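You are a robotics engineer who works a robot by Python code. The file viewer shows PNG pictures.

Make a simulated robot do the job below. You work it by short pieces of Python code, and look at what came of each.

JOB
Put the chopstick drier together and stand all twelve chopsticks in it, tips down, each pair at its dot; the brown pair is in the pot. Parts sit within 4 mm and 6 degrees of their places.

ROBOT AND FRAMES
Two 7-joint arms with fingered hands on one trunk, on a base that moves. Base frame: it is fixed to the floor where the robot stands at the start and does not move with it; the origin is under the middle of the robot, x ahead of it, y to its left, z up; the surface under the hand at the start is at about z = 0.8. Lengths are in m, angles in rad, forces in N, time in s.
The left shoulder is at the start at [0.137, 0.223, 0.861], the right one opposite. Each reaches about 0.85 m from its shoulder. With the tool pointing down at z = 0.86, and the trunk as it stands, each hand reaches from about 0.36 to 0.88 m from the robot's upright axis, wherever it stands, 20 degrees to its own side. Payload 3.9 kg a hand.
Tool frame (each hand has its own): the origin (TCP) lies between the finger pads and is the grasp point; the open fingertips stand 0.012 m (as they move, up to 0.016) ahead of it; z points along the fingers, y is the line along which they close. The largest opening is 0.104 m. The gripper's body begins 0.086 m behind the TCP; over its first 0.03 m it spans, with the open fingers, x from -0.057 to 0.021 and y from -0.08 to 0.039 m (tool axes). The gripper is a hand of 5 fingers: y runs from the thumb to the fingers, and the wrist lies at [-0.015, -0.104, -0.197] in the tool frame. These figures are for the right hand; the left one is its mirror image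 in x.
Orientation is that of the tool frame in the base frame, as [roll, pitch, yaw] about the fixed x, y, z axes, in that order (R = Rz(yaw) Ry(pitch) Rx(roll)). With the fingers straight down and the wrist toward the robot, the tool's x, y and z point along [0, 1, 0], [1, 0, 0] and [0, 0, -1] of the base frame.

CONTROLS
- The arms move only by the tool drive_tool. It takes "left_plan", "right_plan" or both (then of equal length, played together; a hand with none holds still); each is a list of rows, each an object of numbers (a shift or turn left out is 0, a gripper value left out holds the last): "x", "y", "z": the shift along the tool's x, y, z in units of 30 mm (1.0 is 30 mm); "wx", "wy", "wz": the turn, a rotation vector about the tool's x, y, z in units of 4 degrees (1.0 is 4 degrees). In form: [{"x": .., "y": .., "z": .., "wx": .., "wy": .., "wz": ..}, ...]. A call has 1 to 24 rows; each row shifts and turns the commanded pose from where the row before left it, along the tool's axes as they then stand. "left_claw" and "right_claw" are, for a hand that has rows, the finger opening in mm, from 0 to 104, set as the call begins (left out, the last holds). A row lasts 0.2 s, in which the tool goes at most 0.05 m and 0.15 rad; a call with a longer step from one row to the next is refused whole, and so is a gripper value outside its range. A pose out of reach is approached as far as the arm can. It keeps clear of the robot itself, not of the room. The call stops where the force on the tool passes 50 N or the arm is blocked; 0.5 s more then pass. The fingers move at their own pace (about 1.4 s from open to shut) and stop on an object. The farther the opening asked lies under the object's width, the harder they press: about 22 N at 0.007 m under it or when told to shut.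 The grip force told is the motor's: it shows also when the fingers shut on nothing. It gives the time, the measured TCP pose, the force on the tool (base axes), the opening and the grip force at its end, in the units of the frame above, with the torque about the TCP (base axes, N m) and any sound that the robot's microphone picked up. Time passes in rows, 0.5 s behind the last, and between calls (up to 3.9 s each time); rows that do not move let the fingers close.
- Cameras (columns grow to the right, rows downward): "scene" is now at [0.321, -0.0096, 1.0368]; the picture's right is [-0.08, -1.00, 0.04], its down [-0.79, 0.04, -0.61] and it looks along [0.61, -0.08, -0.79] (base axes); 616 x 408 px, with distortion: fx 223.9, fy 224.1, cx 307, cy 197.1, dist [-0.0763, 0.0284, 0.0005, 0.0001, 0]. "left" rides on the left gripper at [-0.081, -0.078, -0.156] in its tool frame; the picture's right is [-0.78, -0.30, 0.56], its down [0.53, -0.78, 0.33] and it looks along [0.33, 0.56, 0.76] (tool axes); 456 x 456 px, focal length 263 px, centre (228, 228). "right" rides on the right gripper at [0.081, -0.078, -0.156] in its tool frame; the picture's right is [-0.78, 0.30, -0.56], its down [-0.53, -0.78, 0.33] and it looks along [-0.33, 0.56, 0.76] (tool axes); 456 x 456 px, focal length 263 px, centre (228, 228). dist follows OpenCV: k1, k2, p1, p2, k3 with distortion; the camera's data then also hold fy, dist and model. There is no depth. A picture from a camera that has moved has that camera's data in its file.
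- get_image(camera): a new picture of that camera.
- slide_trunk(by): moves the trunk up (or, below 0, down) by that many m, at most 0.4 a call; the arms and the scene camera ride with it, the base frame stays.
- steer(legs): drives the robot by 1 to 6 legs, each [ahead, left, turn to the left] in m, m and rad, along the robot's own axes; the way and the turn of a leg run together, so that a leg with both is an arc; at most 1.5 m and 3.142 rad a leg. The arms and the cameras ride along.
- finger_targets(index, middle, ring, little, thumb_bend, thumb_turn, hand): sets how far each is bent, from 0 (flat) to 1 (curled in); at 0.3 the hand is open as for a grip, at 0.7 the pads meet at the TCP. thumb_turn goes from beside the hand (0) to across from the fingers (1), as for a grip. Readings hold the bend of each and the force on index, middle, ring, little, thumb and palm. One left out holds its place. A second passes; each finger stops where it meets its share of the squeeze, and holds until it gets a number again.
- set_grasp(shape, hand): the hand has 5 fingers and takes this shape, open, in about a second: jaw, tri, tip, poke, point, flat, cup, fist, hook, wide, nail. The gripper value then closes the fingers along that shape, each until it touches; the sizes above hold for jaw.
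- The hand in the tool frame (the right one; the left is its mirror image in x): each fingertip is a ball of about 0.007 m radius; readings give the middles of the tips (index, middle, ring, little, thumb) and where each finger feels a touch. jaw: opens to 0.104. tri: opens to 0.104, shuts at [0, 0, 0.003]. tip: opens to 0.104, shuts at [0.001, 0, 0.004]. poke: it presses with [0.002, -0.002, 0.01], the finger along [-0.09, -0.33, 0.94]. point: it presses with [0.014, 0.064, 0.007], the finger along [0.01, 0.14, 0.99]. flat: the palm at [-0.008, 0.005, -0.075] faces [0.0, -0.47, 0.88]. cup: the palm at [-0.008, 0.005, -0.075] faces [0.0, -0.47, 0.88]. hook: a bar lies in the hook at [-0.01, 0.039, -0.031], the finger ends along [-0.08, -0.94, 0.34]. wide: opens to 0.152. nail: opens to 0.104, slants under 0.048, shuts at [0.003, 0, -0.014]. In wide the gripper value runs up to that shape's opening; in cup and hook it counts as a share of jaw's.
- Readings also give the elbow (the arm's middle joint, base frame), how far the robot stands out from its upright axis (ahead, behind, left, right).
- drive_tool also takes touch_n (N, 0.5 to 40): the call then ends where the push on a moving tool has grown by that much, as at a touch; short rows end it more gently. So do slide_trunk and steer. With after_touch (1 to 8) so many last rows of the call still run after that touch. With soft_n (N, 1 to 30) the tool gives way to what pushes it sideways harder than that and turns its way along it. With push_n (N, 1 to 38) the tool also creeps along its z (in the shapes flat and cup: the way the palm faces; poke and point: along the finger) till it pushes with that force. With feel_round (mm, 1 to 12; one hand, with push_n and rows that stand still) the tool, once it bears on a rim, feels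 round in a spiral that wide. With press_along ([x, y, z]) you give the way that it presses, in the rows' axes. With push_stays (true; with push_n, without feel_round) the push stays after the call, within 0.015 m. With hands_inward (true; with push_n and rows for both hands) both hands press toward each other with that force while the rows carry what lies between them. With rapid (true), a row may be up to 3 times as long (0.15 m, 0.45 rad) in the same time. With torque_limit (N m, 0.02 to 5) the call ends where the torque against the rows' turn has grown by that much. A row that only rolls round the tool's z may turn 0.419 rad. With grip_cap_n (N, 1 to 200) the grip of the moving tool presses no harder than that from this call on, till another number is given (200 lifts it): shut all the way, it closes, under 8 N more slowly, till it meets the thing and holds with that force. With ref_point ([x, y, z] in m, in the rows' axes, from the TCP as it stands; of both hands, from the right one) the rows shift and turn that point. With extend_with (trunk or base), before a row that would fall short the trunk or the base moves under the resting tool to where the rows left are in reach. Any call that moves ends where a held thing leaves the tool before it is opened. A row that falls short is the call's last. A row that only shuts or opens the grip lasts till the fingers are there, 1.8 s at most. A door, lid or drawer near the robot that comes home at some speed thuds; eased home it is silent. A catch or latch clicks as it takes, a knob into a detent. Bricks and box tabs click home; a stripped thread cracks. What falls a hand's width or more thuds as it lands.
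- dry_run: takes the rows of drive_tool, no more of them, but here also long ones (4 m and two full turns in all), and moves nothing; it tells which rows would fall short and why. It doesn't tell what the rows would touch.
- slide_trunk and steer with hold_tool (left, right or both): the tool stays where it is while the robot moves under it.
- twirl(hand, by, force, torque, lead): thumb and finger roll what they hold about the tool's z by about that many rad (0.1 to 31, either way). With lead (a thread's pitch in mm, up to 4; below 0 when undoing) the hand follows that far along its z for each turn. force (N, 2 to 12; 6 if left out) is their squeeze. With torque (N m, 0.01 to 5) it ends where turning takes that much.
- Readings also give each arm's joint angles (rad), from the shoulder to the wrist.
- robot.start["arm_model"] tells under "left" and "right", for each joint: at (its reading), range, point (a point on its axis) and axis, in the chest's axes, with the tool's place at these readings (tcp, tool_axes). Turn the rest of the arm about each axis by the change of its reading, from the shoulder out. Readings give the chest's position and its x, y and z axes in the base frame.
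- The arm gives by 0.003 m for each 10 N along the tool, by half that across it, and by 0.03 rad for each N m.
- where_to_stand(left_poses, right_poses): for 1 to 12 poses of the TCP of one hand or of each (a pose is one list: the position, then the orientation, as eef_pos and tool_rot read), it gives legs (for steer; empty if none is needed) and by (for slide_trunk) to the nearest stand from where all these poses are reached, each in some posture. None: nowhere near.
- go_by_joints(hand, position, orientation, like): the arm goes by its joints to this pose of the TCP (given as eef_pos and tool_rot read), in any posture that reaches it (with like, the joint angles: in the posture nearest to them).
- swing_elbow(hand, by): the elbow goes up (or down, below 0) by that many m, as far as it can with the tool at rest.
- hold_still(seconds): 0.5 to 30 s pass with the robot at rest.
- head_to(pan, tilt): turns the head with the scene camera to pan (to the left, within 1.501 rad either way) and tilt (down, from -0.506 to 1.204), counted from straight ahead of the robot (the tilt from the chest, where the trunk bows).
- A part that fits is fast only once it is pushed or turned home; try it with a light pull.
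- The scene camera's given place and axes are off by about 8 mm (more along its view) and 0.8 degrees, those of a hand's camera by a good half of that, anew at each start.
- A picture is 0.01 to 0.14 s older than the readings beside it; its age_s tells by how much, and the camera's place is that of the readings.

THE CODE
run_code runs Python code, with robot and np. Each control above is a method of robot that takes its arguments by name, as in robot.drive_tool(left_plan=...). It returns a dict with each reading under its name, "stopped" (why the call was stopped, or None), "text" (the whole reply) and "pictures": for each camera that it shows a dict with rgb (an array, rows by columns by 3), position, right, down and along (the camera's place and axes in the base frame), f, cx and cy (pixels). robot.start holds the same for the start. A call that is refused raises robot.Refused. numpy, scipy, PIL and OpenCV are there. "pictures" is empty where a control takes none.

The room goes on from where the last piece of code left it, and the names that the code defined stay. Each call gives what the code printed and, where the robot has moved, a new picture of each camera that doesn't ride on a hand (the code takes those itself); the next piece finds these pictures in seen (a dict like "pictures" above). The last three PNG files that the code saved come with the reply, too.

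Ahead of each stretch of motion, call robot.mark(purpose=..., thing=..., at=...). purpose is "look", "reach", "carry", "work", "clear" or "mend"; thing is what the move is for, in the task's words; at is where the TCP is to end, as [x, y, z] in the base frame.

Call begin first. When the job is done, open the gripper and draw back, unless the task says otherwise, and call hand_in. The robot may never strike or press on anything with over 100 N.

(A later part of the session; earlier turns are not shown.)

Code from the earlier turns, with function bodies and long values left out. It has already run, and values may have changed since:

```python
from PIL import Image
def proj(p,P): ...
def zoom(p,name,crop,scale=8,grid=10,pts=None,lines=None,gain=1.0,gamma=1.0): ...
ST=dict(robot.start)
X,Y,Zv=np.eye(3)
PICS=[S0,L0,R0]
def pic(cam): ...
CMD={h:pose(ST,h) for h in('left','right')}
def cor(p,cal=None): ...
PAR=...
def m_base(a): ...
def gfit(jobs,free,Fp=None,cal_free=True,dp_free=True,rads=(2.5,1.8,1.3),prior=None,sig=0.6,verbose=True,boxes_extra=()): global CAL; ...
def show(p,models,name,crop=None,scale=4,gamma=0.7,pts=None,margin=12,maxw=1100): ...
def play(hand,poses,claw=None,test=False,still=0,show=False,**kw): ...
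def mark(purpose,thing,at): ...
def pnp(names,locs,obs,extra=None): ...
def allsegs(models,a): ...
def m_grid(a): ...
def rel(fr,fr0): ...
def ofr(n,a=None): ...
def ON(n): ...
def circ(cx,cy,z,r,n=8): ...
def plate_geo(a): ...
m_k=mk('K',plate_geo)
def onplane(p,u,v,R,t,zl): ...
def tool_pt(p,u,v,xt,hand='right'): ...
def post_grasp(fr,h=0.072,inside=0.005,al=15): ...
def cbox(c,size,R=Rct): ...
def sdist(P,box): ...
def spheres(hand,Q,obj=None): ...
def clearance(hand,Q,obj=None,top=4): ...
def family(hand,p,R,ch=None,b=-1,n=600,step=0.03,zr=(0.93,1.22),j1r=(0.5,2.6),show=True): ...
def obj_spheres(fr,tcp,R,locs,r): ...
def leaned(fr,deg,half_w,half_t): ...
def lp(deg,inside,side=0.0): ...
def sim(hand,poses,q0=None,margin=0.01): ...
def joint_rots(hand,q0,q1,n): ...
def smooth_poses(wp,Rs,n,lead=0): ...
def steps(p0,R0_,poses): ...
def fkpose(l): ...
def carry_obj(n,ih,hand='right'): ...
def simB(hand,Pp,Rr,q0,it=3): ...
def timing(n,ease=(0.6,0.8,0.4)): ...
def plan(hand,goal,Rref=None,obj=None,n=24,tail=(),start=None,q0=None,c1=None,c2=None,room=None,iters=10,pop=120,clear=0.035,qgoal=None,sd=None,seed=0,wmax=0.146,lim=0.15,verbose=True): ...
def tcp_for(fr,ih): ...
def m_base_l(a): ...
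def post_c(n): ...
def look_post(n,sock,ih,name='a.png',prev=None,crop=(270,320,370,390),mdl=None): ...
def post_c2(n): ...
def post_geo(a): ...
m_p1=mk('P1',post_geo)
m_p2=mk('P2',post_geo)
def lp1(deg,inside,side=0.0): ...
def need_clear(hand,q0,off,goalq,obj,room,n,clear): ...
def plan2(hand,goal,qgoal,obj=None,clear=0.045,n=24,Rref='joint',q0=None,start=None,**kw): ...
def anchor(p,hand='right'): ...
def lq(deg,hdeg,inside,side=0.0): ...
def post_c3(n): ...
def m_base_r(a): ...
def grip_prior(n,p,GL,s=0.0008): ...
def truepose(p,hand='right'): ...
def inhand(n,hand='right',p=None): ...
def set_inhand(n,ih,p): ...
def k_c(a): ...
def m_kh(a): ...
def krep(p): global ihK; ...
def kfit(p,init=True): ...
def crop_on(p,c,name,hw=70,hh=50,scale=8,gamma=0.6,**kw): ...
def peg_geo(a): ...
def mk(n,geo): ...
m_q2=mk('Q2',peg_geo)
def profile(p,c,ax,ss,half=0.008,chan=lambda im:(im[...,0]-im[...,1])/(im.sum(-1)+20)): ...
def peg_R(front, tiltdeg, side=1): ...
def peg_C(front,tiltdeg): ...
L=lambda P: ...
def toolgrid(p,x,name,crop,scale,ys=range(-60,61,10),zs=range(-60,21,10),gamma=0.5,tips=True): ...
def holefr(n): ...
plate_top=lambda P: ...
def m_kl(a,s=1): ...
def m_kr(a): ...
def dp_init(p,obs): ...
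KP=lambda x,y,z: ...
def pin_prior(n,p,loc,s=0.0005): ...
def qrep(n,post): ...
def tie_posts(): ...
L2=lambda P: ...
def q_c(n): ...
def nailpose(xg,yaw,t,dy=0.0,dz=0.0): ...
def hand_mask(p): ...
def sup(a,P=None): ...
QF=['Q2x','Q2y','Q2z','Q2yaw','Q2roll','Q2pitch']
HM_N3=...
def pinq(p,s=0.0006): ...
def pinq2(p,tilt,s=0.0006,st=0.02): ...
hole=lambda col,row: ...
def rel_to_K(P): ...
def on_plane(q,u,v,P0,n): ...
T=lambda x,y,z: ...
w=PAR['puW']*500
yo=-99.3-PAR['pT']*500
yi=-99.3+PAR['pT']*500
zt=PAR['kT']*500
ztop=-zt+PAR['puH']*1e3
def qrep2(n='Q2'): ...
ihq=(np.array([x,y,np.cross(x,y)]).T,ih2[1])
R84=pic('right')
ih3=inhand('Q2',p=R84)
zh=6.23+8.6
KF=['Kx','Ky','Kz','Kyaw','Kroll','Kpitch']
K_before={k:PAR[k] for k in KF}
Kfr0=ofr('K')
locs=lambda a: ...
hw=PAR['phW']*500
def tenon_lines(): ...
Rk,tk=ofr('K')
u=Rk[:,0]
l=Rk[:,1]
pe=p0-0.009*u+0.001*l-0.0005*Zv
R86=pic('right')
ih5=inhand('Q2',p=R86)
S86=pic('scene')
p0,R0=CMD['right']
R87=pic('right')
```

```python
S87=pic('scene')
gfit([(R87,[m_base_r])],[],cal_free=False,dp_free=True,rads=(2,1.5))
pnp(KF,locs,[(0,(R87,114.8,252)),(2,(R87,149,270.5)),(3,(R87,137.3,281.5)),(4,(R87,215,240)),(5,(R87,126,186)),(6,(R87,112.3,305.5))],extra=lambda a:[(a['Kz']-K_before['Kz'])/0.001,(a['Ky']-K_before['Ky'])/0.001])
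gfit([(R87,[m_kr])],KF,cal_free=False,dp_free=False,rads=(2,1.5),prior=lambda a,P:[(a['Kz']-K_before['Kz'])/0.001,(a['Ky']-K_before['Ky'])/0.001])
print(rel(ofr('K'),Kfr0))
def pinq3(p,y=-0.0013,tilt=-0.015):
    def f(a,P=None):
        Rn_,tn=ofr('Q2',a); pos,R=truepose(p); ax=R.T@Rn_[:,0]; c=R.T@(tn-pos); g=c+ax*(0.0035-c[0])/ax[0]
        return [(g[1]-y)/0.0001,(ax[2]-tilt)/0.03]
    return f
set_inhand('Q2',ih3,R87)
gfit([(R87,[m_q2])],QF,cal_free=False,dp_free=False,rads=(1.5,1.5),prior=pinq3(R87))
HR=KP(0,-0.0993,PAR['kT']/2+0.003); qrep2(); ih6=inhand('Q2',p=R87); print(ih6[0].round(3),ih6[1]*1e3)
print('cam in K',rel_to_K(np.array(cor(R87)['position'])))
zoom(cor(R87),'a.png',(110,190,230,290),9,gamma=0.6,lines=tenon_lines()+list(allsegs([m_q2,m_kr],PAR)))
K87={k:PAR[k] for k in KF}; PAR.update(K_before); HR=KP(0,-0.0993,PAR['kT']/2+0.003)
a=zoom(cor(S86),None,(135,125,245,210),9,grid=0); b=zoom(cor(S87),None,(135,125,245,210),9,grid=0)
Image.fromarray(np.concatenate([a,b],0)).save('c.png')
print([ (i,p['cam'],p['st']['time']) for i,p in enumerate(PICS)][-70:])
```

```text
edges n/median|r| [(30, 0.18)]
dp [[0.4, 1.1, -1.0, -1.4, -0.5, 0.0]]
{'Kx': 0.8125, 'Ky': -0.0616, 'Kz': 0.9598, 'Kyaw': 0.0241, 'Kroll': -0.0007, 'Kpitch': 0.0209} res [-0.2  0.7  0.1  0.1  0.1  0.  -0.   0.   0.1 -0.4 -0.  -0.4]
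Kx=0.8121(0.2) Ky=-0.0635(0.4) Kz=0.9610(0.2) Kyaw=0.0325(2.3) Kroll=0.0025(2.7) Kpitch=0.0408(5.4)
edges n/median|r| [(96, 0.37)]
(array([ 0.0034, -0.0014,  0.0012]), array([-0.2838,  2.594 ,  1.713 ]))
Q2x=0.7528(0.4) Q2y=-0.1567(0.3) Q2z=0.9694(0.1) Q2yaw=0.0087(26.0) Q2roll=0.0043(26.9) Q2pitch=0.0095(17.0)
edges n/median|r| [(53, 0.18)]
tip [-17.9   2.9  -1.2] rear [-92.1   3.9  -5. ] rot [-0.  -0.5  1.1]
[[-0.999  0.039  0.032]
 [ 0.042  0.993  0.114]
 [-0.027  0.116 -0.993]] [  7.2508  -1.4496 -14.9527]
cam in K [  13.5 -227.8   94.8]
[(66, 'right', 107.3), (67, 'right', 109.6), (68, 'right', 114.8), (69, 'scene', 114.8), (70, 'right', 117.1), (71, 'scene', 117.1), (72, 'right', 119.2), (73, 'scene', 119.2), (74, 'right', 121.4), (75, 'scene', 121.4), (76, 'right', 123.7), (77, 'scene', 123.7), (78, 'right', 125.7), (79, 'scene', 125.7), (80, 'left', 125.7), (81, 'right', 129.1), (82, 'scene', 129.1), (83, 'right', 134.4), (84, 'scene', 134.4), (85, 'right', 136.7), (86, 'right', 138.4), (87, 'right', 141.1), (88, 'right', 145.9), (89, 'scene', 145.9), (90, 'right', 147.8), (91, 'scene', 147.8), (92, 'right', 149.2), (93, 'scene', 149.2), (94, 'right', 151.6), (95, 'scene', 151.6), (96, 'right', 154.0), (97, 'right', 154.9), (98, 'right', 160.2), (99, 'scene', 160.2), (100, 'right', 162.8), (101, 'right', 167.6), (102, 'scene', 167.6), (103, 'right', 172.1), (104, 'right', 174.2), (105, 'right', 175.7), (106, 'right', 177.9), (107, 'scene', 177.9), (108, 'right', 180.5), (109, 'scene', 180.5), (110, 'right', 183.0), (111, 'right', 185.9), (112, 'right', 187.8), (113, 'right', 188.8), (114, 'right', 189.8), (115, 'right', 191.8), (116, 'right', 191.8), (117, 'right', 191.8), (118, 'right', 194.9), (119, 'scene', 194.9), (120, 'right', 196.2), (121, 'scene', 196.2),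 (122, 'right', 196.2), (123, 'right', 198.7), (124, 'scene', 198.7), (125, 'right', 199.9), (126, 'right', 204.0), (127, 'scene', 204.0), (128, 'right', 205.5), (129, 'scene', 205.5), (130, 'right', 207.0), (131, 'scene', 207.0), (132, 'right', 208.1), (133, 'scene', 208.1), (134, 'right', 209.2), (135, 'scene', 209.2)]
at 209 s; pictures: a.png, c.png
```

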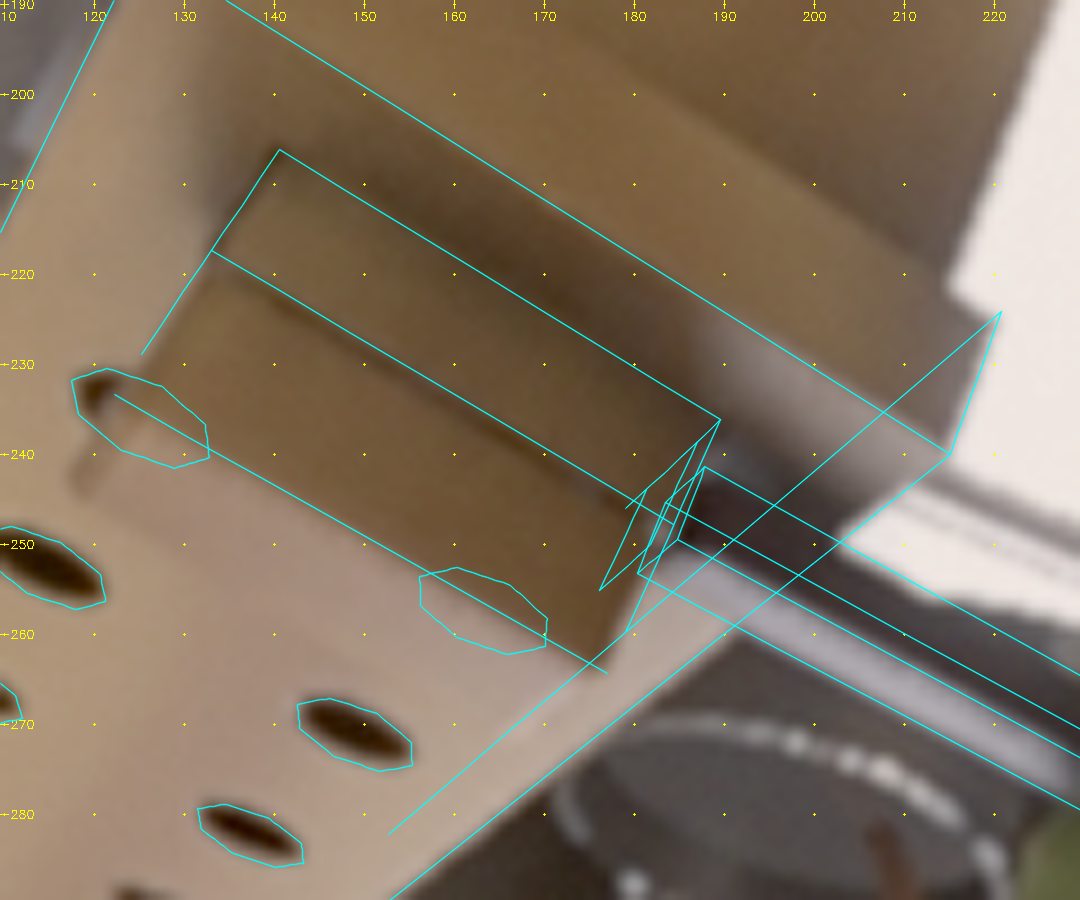

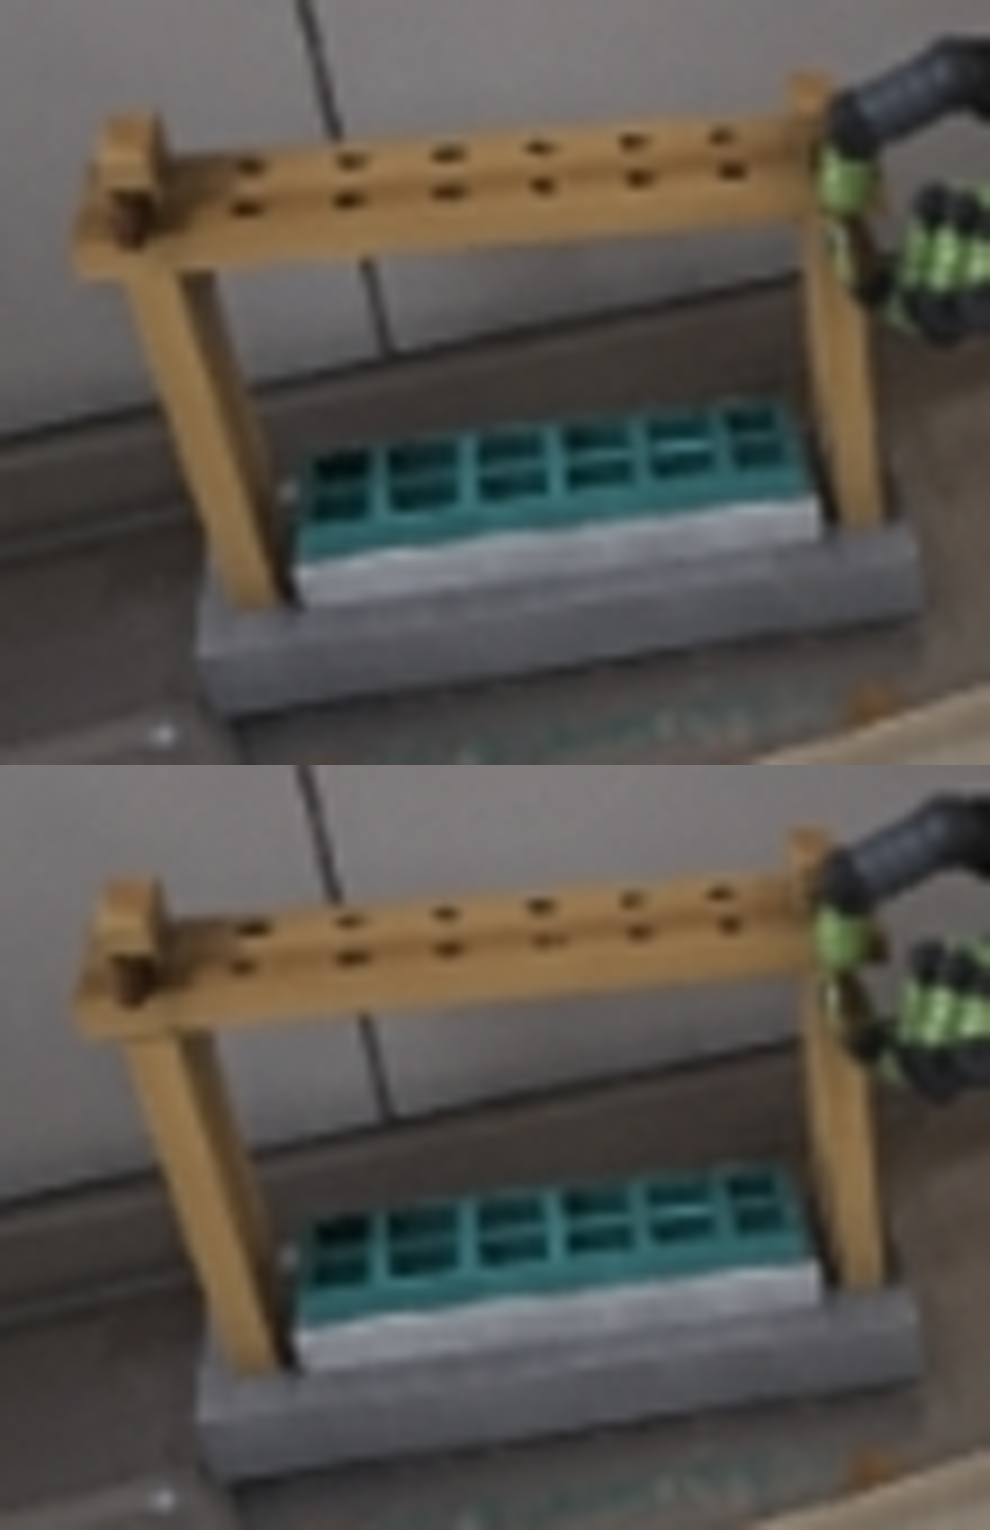

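```python
Ss=[S87]+[pic('scene') for _ in range(7)]
S87m=dict(S87); S87m['rgb']=np.mean([s['rgb'].astype(float) for s in Ss],0).round().astype(np.uint8); S87m.pop('f32',None)
print([np.array(s['position']).round(4).tolist() for s in Ss[:3]], np.abs(Ss[1]['rgb'].astype(float)-Ss[2]['rgb']).mean())
S86['masks']=[[(225,130),(300,100),(300,170),(232,168),(226,150)]]
gfit([(S86,[m_k,m_base,m_grid,m_p1,m_p2])],[],cal_free=False,dp_free=True,rads=(2,1.5,1.2))
show(S86,[m_k,m_base,m_grid,m_p1,m_p2],'a.png',(135,125,245,210),10)
set_inhand('Q2',ih3,R86); qrep2()
pos,R=truepose(R86); tips=[pos+R@np.array(t) for t in R86['st']['right_fingertips']]
zoom(cor(S86),'b.png',(215,128,245,166),28,gamma=0.7,lines=tenon_lines()+list(allsegs([m_q2],PAR)),pts=tips)
zoom(cor(S87m),'c.png',(215,128,245,166),28,gamma=0.7,grid=2)
```

```text
[[0.1629, -0.0483, 1.2718], [0.1629, -0.0483, 1.2718], [0.1629, -0.0483, 1.2718]] 0.7974638719124013

edges n/median|r| [(277, 0.26)]
dp [[-0.2, -0.1, -0.1, -0.1, -0.1, -0.5]]
tip [-17.7   0.8   0.9] rear [-92.    0.2  -0.1] rot [ 0.  -1.   0.6]
at 209 s; pictures: a.png, b.png, c.png
```

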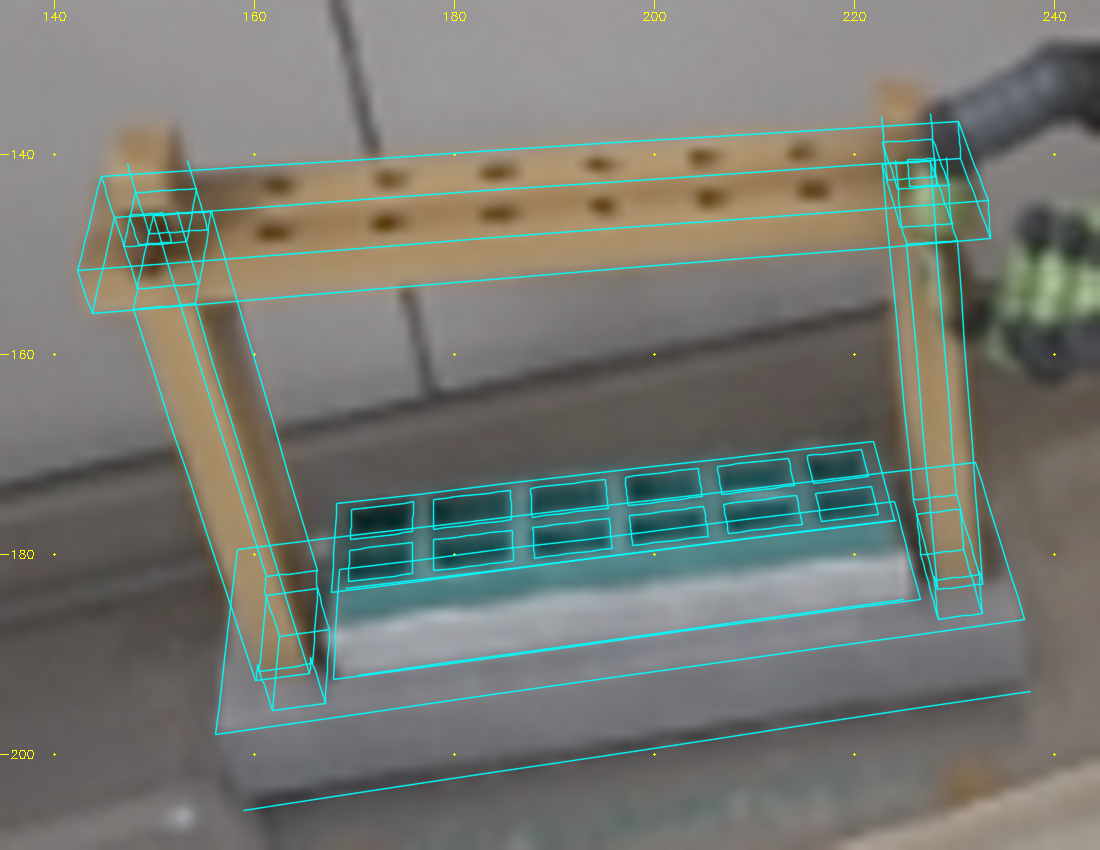

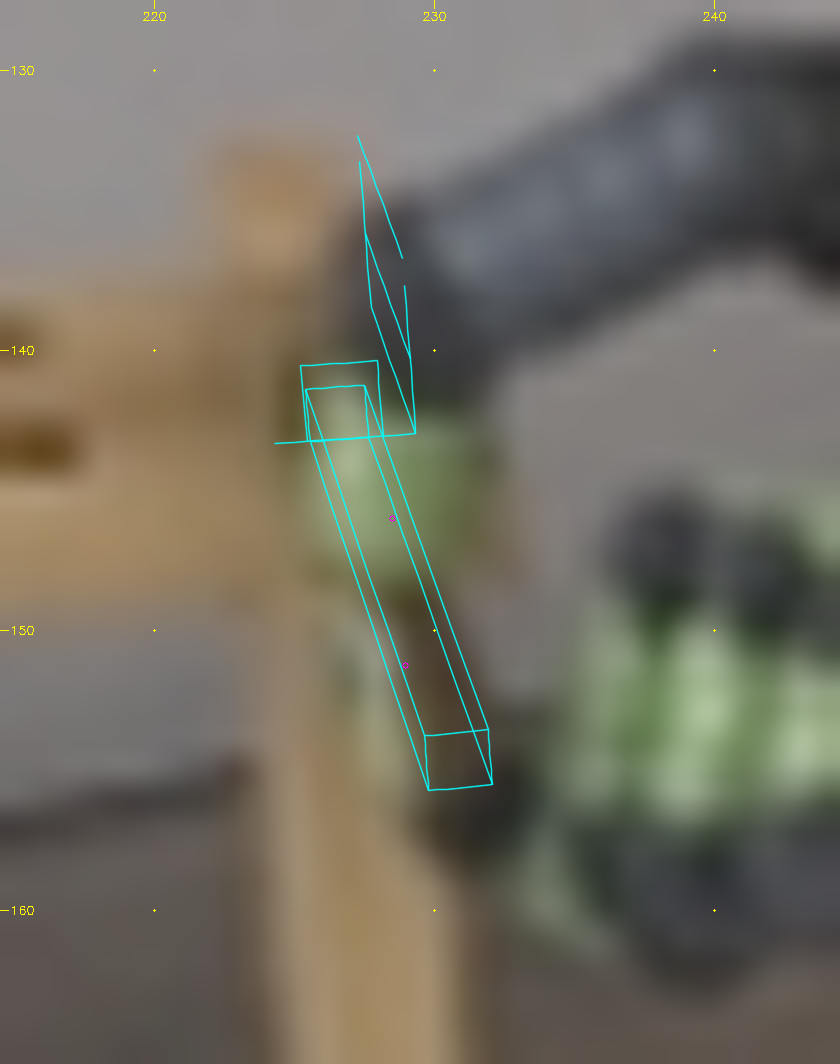

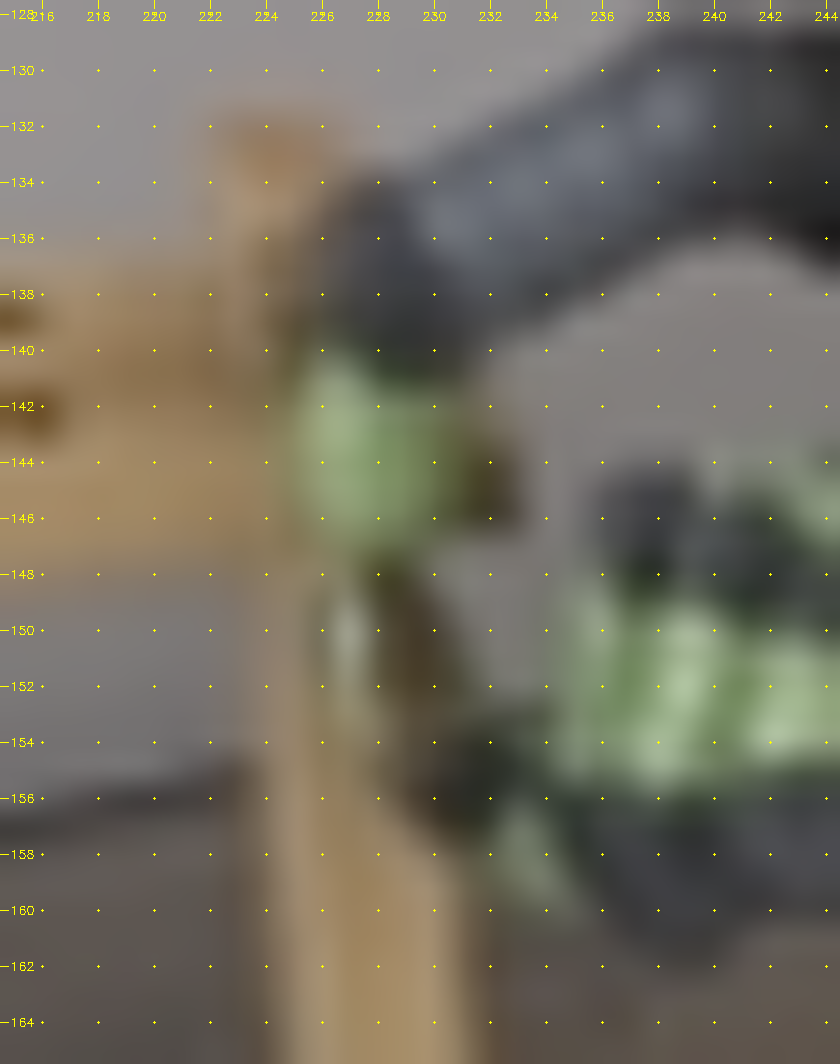

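```python
p0,R0=CMD['right']; sh=0.0014*l-0.0009*Zv
mark('mend','second peg',p0+sh)
seq=[(-3,0),(-6.2,0.3),(-7,1),(-6.5,1),(-5,1),(-3.2,1),(-1.5,1),(0,1)]
d=play('right',[(p0+s*1e-3*u+f*sh,R0) for s,f in seq],touch_n=1.5)
print(ST['right_touch'])
R88=pic('right'); R88['masks']=[HM_N3]; R88['dp']=R86['dp'].copy()
show(R88,[m_kr,m_base_r,m_p1],'a.png',(60,30,330,330),3)
zoom(cor(R88),'b.png',(110,190,230,290),9,gamma=0.6)
```

```text
t 211.3 stopped None pos [ 0.7484 -0.1419  0.9659] err [ 0.0003 -0.0007  0.0008] rot err [ 0.002 -0.003  0.   ] F [-0.6, -0.4, 0.1] T [-0.02, -0.02, 0.03] open 0.0026 grip 7.0
   q [1.702, 1.07, -1.365, 0.951, 2.21, -1.408, 1.963] elbow [0.4274, -0.3929, 1.0525] ff [5.1, 0.0, 0.0, 0.0, 5.5, 0.1]
   >> right joints allow a turn about the tool's z of: [0.349, -1.396]
[[0.004, 0.0019, -0.0141], None, None, None, [0.0035, -0.0054, -0.016]]
at 211 s; pictures: scene, a.png, b.png
```

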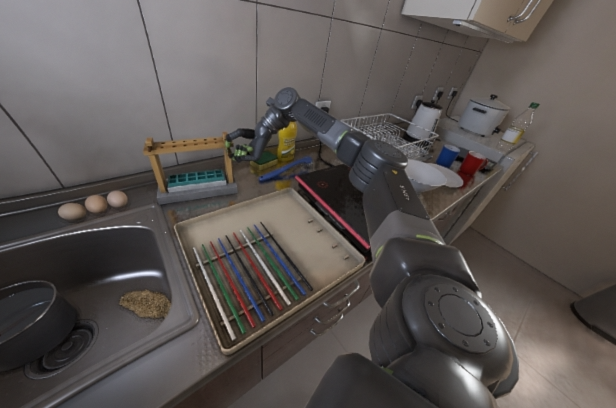

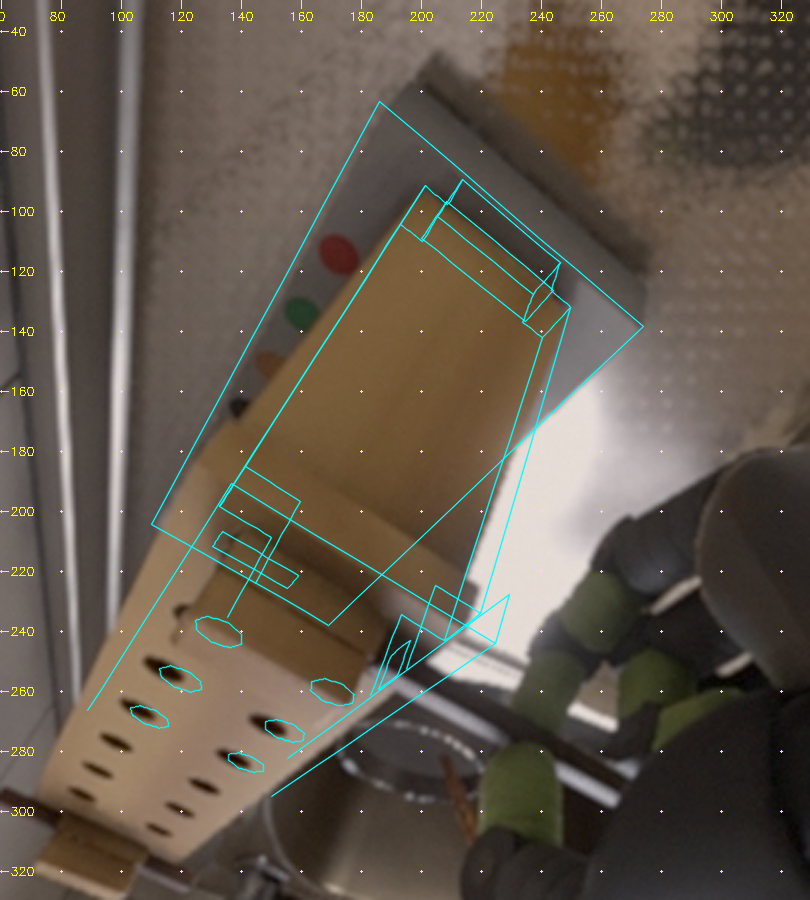

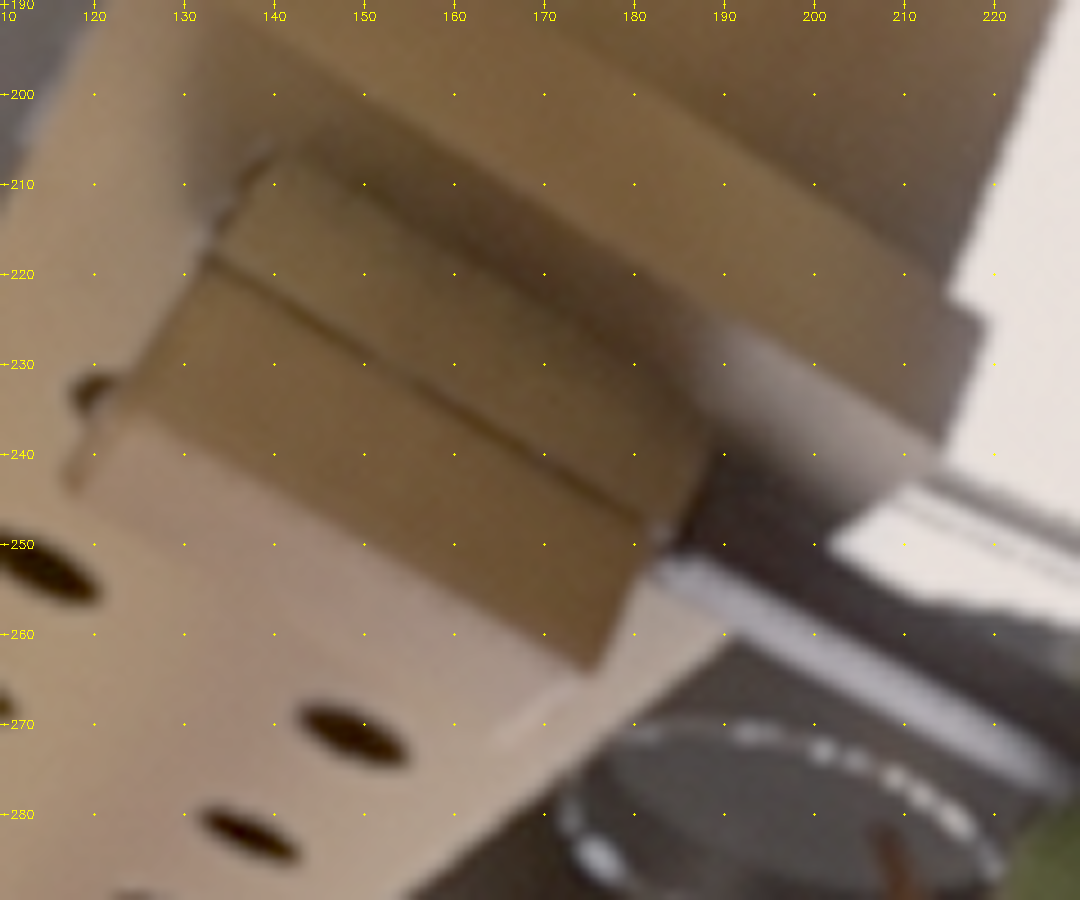

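```python
HL=KP(0,0.0993,PAR['kT']/2+0.003)
for i,p in enumerate(PICS):
    if p['cam']=='scene' or p['st']['time']<115: continue
    q=cor(p); out=[]
    for nm,Hh in(('R',HR),('L',HL)):
        P=Hh-0.0157*u; v=np.array(q['position'])-P; dist=np.linalg.norm(v); uv=proj(q,P)[0]
        if (-v)@np.array(q['along'])>0 and 0<uv[0]<456 and 0<uv[1]<456: out.append('%s d=%.2f cos=%.2f uv=%s'%(nm,dist,-v@u/dist,uv.round()))
    if out: print(i,p['cam'],p['st']['time'],out)
```

```text
70 right 117.1 ['R d=0.20 cos=0.68 uv=[153. 146.]', 'L d=0.25 cos=0.52 uv=[325. 324.]']
72 right 119.2 ['R d=0.17 cos=0.61 uv=[165. 138.]', 'L d=0.28 cos=0.38 uv=[301. 315.]']
74 right 121.4 ['R d=0.15 cos=0.61 uv=[151. 150.]', 'L d=0.28 cos=0.33 uv=[291. 315.]']
76 right 123.7 ['R d=0.14 cos=0.70 uv=[129. 171.]', 'L d=0.27 cos=0.37 uv=[294. 331.]']
78 right 125.7 ['R d=0.13 cos=0.78 uv=[110. 199.]', 'L d=0.26 cos=0.38 uv=[294. 345.]']
81 right 129.1 ['R d=0.18 cos=0.88 uv=[ 51. 229.]', 'L d=0.29 cos=0.55 uv=[239. 344.]']
88 right 145.9 ['L d=0.20 cos=0.31 uv=[106. 230.]']
90 right 147.8 ['L d=0.19 cos=0.22 uv=[128. 249.]']
92 right 149.2 ['L d=0.19 cos=0.16 uv=[146. 255.]']
94 right 151.6 ['L d=0.19 cos=-0.05 uv=[201. 271.]']
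96 right 154.0 ['L d=0.19 cos=0.04 uv=[185. 252.]']
97 right 154.9 ['L d=0.19 cos=-0.00 uv=[195. 253.]']
106 right 177.9 ['R d=0.16 cos=0.34 uv=[ 79. 146.]']
108 right 180.5 ['R d=0.16 cos=0.33 uv=[ 78. 147.]']
125 right 199.9 ['R d=0.11 cos=0.90 uv=[127.  19.]']
126 right 204.0 ['R d=0.16 cos=-0.10 uv=[151. 219.]', 'L d=0.34 cos=-0.05 uv=[ 75. 318.]']
128 right 205.5 ['R d=0.16 cos=-0.22 uv=[179. 243.]', 'L d=0.34 cos=-0.10 uv=[100. 312.]']
130 right 207.0 ['R d=0.16 cos=-0.29 uv=[196. 254.]', 'L d=0.34 cos=-0.14 uv=[110. 317.]']
132 right 208.1 ['R d=0.16 cos=-0.23 uv=[181. 244.]', 'L d=0.34 cos=-0.11 uv=[102. 312.]']
134 right 209.2 ['R d=0.16 cos=-0.27 uv=[192. 249.]', 'L d=0.34 cos=-0.13 uv=[107. 315.]']
143 right 211.3 ['R d=0.16 cos=-0.27 uv=[192. 249.]', 'L d=0.34 cos=-0.13 uv=[107. 315.]']
at 211 s; pictures: none, as the robot has not moved
```

```python
def tl2():
    return [(T(-w,yo,zt),T(-w,yi,zt)),(T(-w,yo,zt),T(-w,yo,ztop-3)),(T(-w,yi,zt),T(-w,yi,ztop-3)),
     (T(-w,-99.3-hw,zt),T(-w,-99.3-hw,zh)),(T(-w,-99.3+hw,zt),T(-w,-99.3+hw,zh)),(T(-w,-99.3-hw,zh),T(-w,-99.3+hw,zh))]
for nm,i in zip('abc',(78,81,125)):
    p=PICS[i]; uv=proj(cor(p),HR-0.0157*u)[0]
    cr=(int(max(0,uv[0]-30)),int(max(0,uv[1]-30)),int(uv[0]+30),int(uv[1]+30))
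    a=zoom(cor(p),None,cr,12,gamma=0.6,grid=10); b=zoom(cor(p),None,cr,12,gamma=0.6,grid=0,lines=tl2())
    Image.fromarray(np.concatenate([a,b],1)).save(nm+'.png')
```

```text
at 211 s; pictures: a.png, b.png, c.png
```

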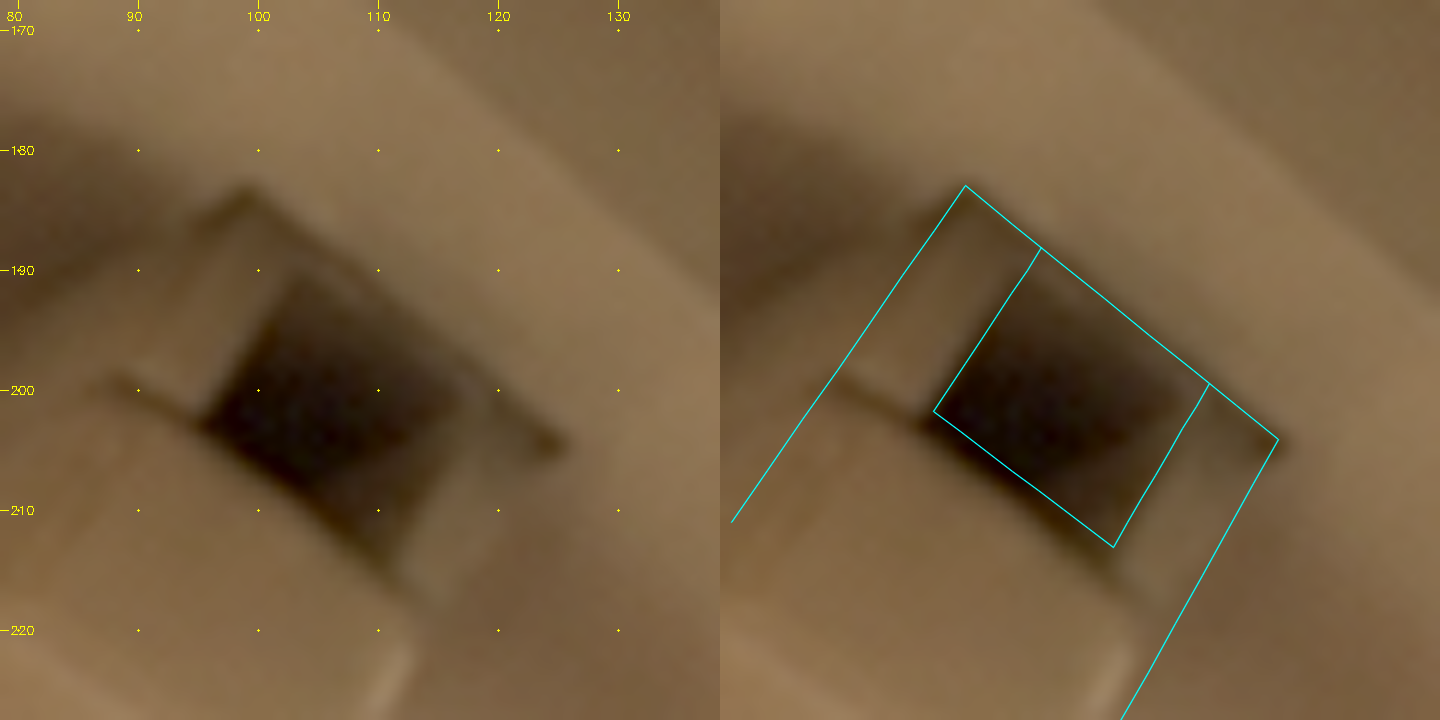

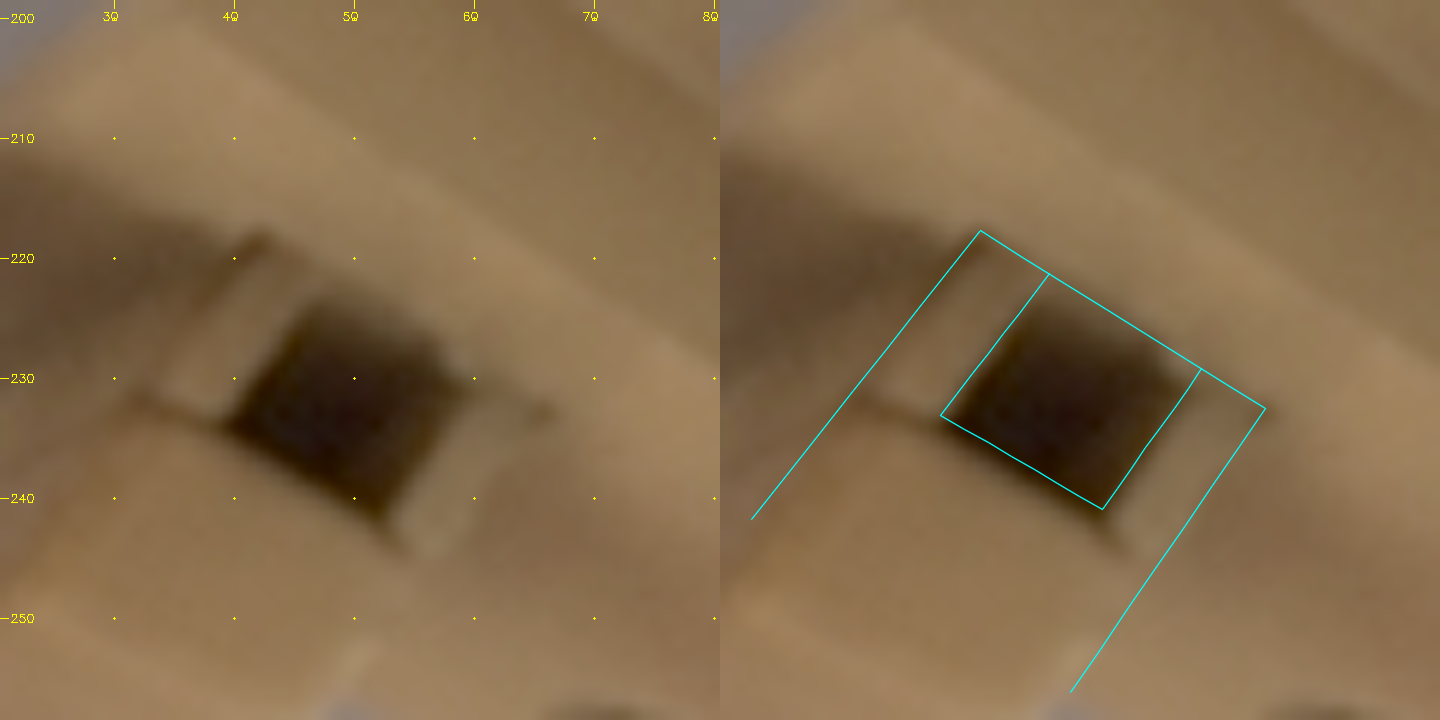

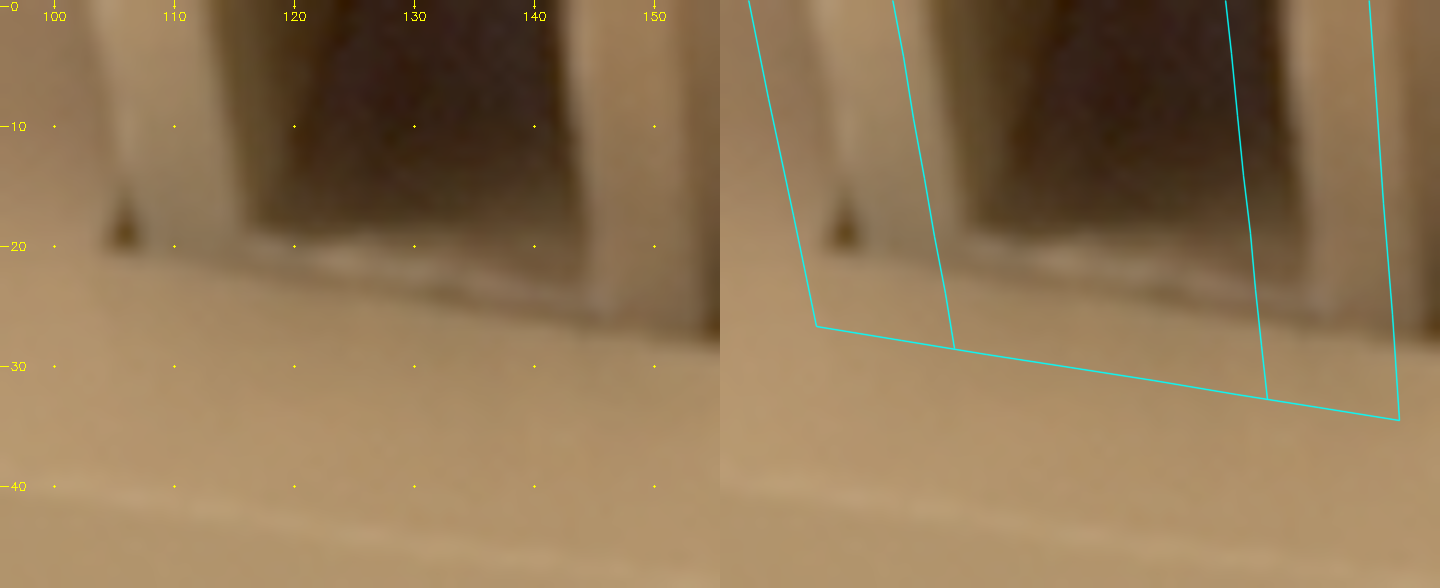

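```python
PAR.update(K87)
gfit([(R88,[m_base_r])],[],cal_free=False,dp_free=True,rads=(2.5,1.5))
pnp(KF,locs,[(0,(R88,114.6,252.5)),(2,(R88,148.8,271.2)),(3,(R88,137.2,282)),(4,(R88,214.5,240.3)),(5,(R88,125.3,186.3)),(6,(R88,112.5,306.3))],extra=lambda a:[(a['Kz']-K_before['Kz'])/0.001,(a['Ky']-K_before['Ky'])/0.001])
gfit([(R88,[m_kr])],KF,cal_free=False,dp_free=False,rads=(2,1.5),prior=lambda a,P:[(a['Kz']-K_before['Kz'])/0.001,(a['Ky']-K_before['Ky'])/0.001])
print(rel(ofr('K'),Kfr0)); print(ST['right_fingertips'])
set_inhand('Q2',ih3,R88)
gfit([(R88,[m_q2])],QF,cal_free=False,dp_free=False,rads=(2,1.5),prior=pinq3(R88,y=-0.0016))
HR=KP(0,-0.0993,PAR['kT']/2+0.003); qrep2(); ih7=inhand('Q2',p=R88); print(ih7[0].round(3),ih7[1]*1e3)
zoom(cor(R88),'a.png',(150,210,290,310),8,gamma=0.6,lines=tenon_lines()+list(allsegs([m_q2,m_kr],PAR)))
K88={k:PAR[k] for k in KF}; PAR.update(K_before); HR=KP(0,-0.0993,PAR['kT']/2+0.003); qrep2()
```

```text
edges n/median|r| [(31, 0.27)]
dp [[0.7, 0.9, -0.1, -0.1, -0.9, -0.5]]
{'Kx': 0.8143, 'Ky': -0.0614, 'Kz': 0.9595, 'Kyaw': 0.0288, 'Kroll': 0.0011, 'Kpitch': 0.0224} res [-0.3  0.8  0.1  0.   0.1  0.3  0.4  0.1 -0.1 -0.6 -0.1 -0.5]
Kx=0.8139(0.2) Ky=-0.0635(0.4) Kz=0.9607(0.2) Kyaw=0.0412(2.3) Kroll=0.0028(2.6) Kpitch=0.0469(5.4)
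edges n/median|r| [(93, 0.28)]
(array([ 0.0052, -0.0013,  0.0008]), array([-0.3114,  2.9454,  2.2111]))
[[0.0048, 0.0066, -0.0138], [-0.0084, -0.0021, -0.0592], [-0.0249, -0.0046, -0.0658], [-0.0366, -0.0059, -0.0704], [0.0035, -0.0112, -0.0148]]
Q2x=0.7553(0.4) Q2y=-0.1552(0.3) Q2z=0.9684(0.1) Q2yaw=-0.0059(25.5) Q2roll=-0.0258(27.8) Q2pitch=0.0065(16.4)
edges n/median|r| [(51, 0.24)]
tip [-18.2   4.1  -1.9] rear [-92.3   6.6  -6.5] rot [-1.6 -0.9  0.4]
[[-0.999  0.045  0.016]
 [ 0.046  0.995  0.085]
 [-0.012  0.086 -0.996]] [  7.4542  -1.7708 -14.3016]
tip [-8.9  2.2  0.3] rear [-83.3   1.9  -0.4] rot [-1.6 -0.9  0.4]
at 211 s; pictures: a.png
```

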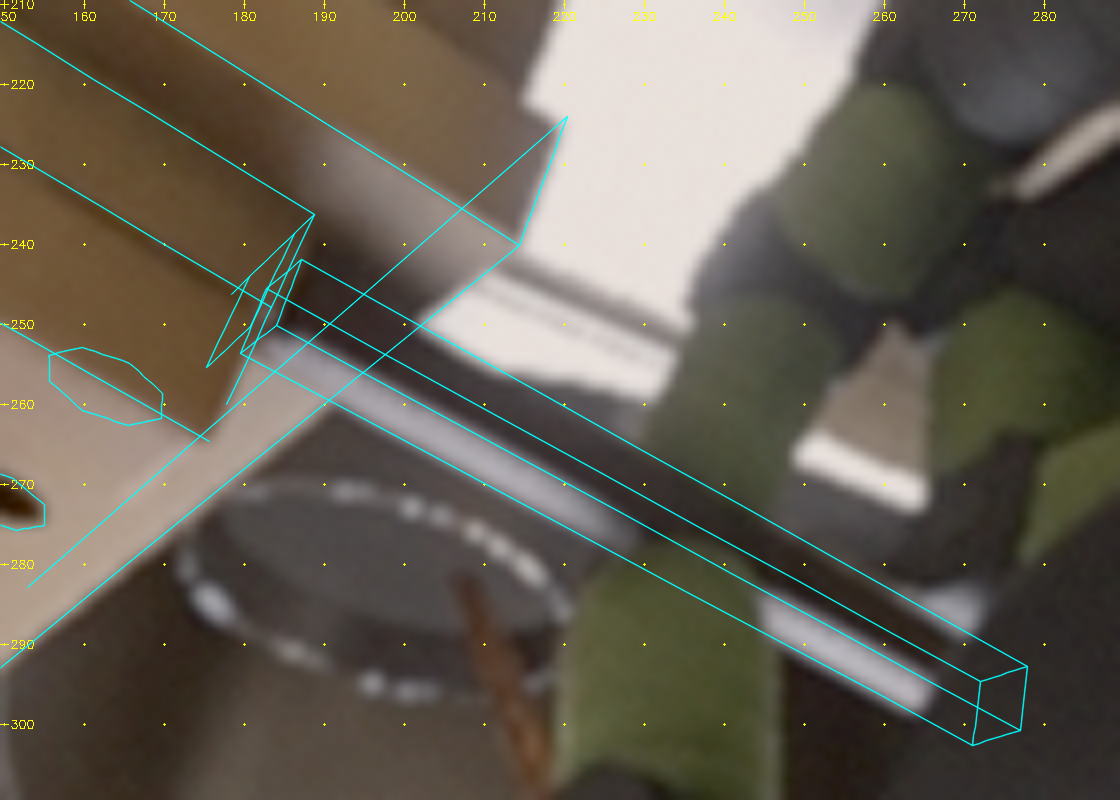

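```python
p0,R0=CMD['right']; P3=p0.copy()
pe=p0-0.0095*u-0.0025*Zv
mark('mend','second peg',pe)
d=play('right',[(p0-0.003*u,R0),(p0-0.007*u,R0),(p0-0.0095*u-0.001*Zv,R0),(pe,R0)],still=1)
print(ST['right_touch'],ST['right_fingertips'][0],ST['right_fingertips'][4])
R89=pic('right'); R89['masks']=[HM_N3]; R89['dp']=R86['dp'].copy()
gfit([(R89,[m_kr,m_p1,m_base_r])],[],cal_free=False,dp_free=True,rads=(3,2,1.5))
set_inhand('Q2',ih7,R89); qrep2()
gfit([(R89,[m_q2])],QF,cal_free=False,dp_free=False,rads=(3,2,1.5),prior=pinq3(R89,y=-0.0016)); qrep2()
ih8=inhand('Q2',p=R89); print(ih8[0].round(3),ih8[1]*1e3)
zoom(cor(R89),'a.png',(130,200,290,310),7,gamma=0.6,lines=tenon_lines()+list(allsegs([m_q2,m_kr],PAR)))
zoom(cor(R89),'b.png',(130,200,290,310),7,gamma=0.6,grid=0)
```

```text
t 212.4 stopped None pos [ 0.7384 -0.1406  0.9628] err [-0.0002 -0.0002  0.0002] rot err [ 0.002 -0.003  0.   ] F [0.1, 0.1, 0.6] T [-0.02, -0.01, 0.0] open 0.0026 grip 6.6
   q [1.688, 1.107, -1.361, 1.026, 2.211, -1.381, 1.99] elbow [0.4207, -0.4028, 1.051] ff [5.2, 0.0, 0.0, 0.0, 5.7, 0.1]
   >> right joints allow a turn about the tool's z of: [0.524, -1.222]
[[0.0039, 0.0014, -0.0146], None, None, None, [0.004, -0.0053, -0.0156]] [0.0048, 0.0066, -0.0138] [0.0036, -0.0102, -0.0147]

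edges n/median|r| [(212, 0.33)]
dp [[-1.7, 1.7, -1.0, 2.1, 1.2, -0.5]]
tip [-21.    3.4  -2.3] rear [-95.3   3.2  -2.9] rot [-1.5 -0.8  0.3]
Q2x=0.7437(0.4) Q2y=-0.1530(0.3) Q2z=0.9659(0.2) Q2yaw=0.0011(26.1) Q2roll=-0.0225(26.8) Q2pitch=-0.0259(16.4)
edges n/median|r| [(53, 0.21)]
tip [-20.7   3.4  -1.1] rear [-95.    3.1  -3.8] rot [-2.6 -2.3  0.3]
[[-0.997  0.072  0.015]
 [ 0.073  0.995  0.065]
 [-0.011  0.066 -0.998]] [  7.8063  -1.9062 -14.2843]
at 212 s; pictures: scene, a.png, b.png
```

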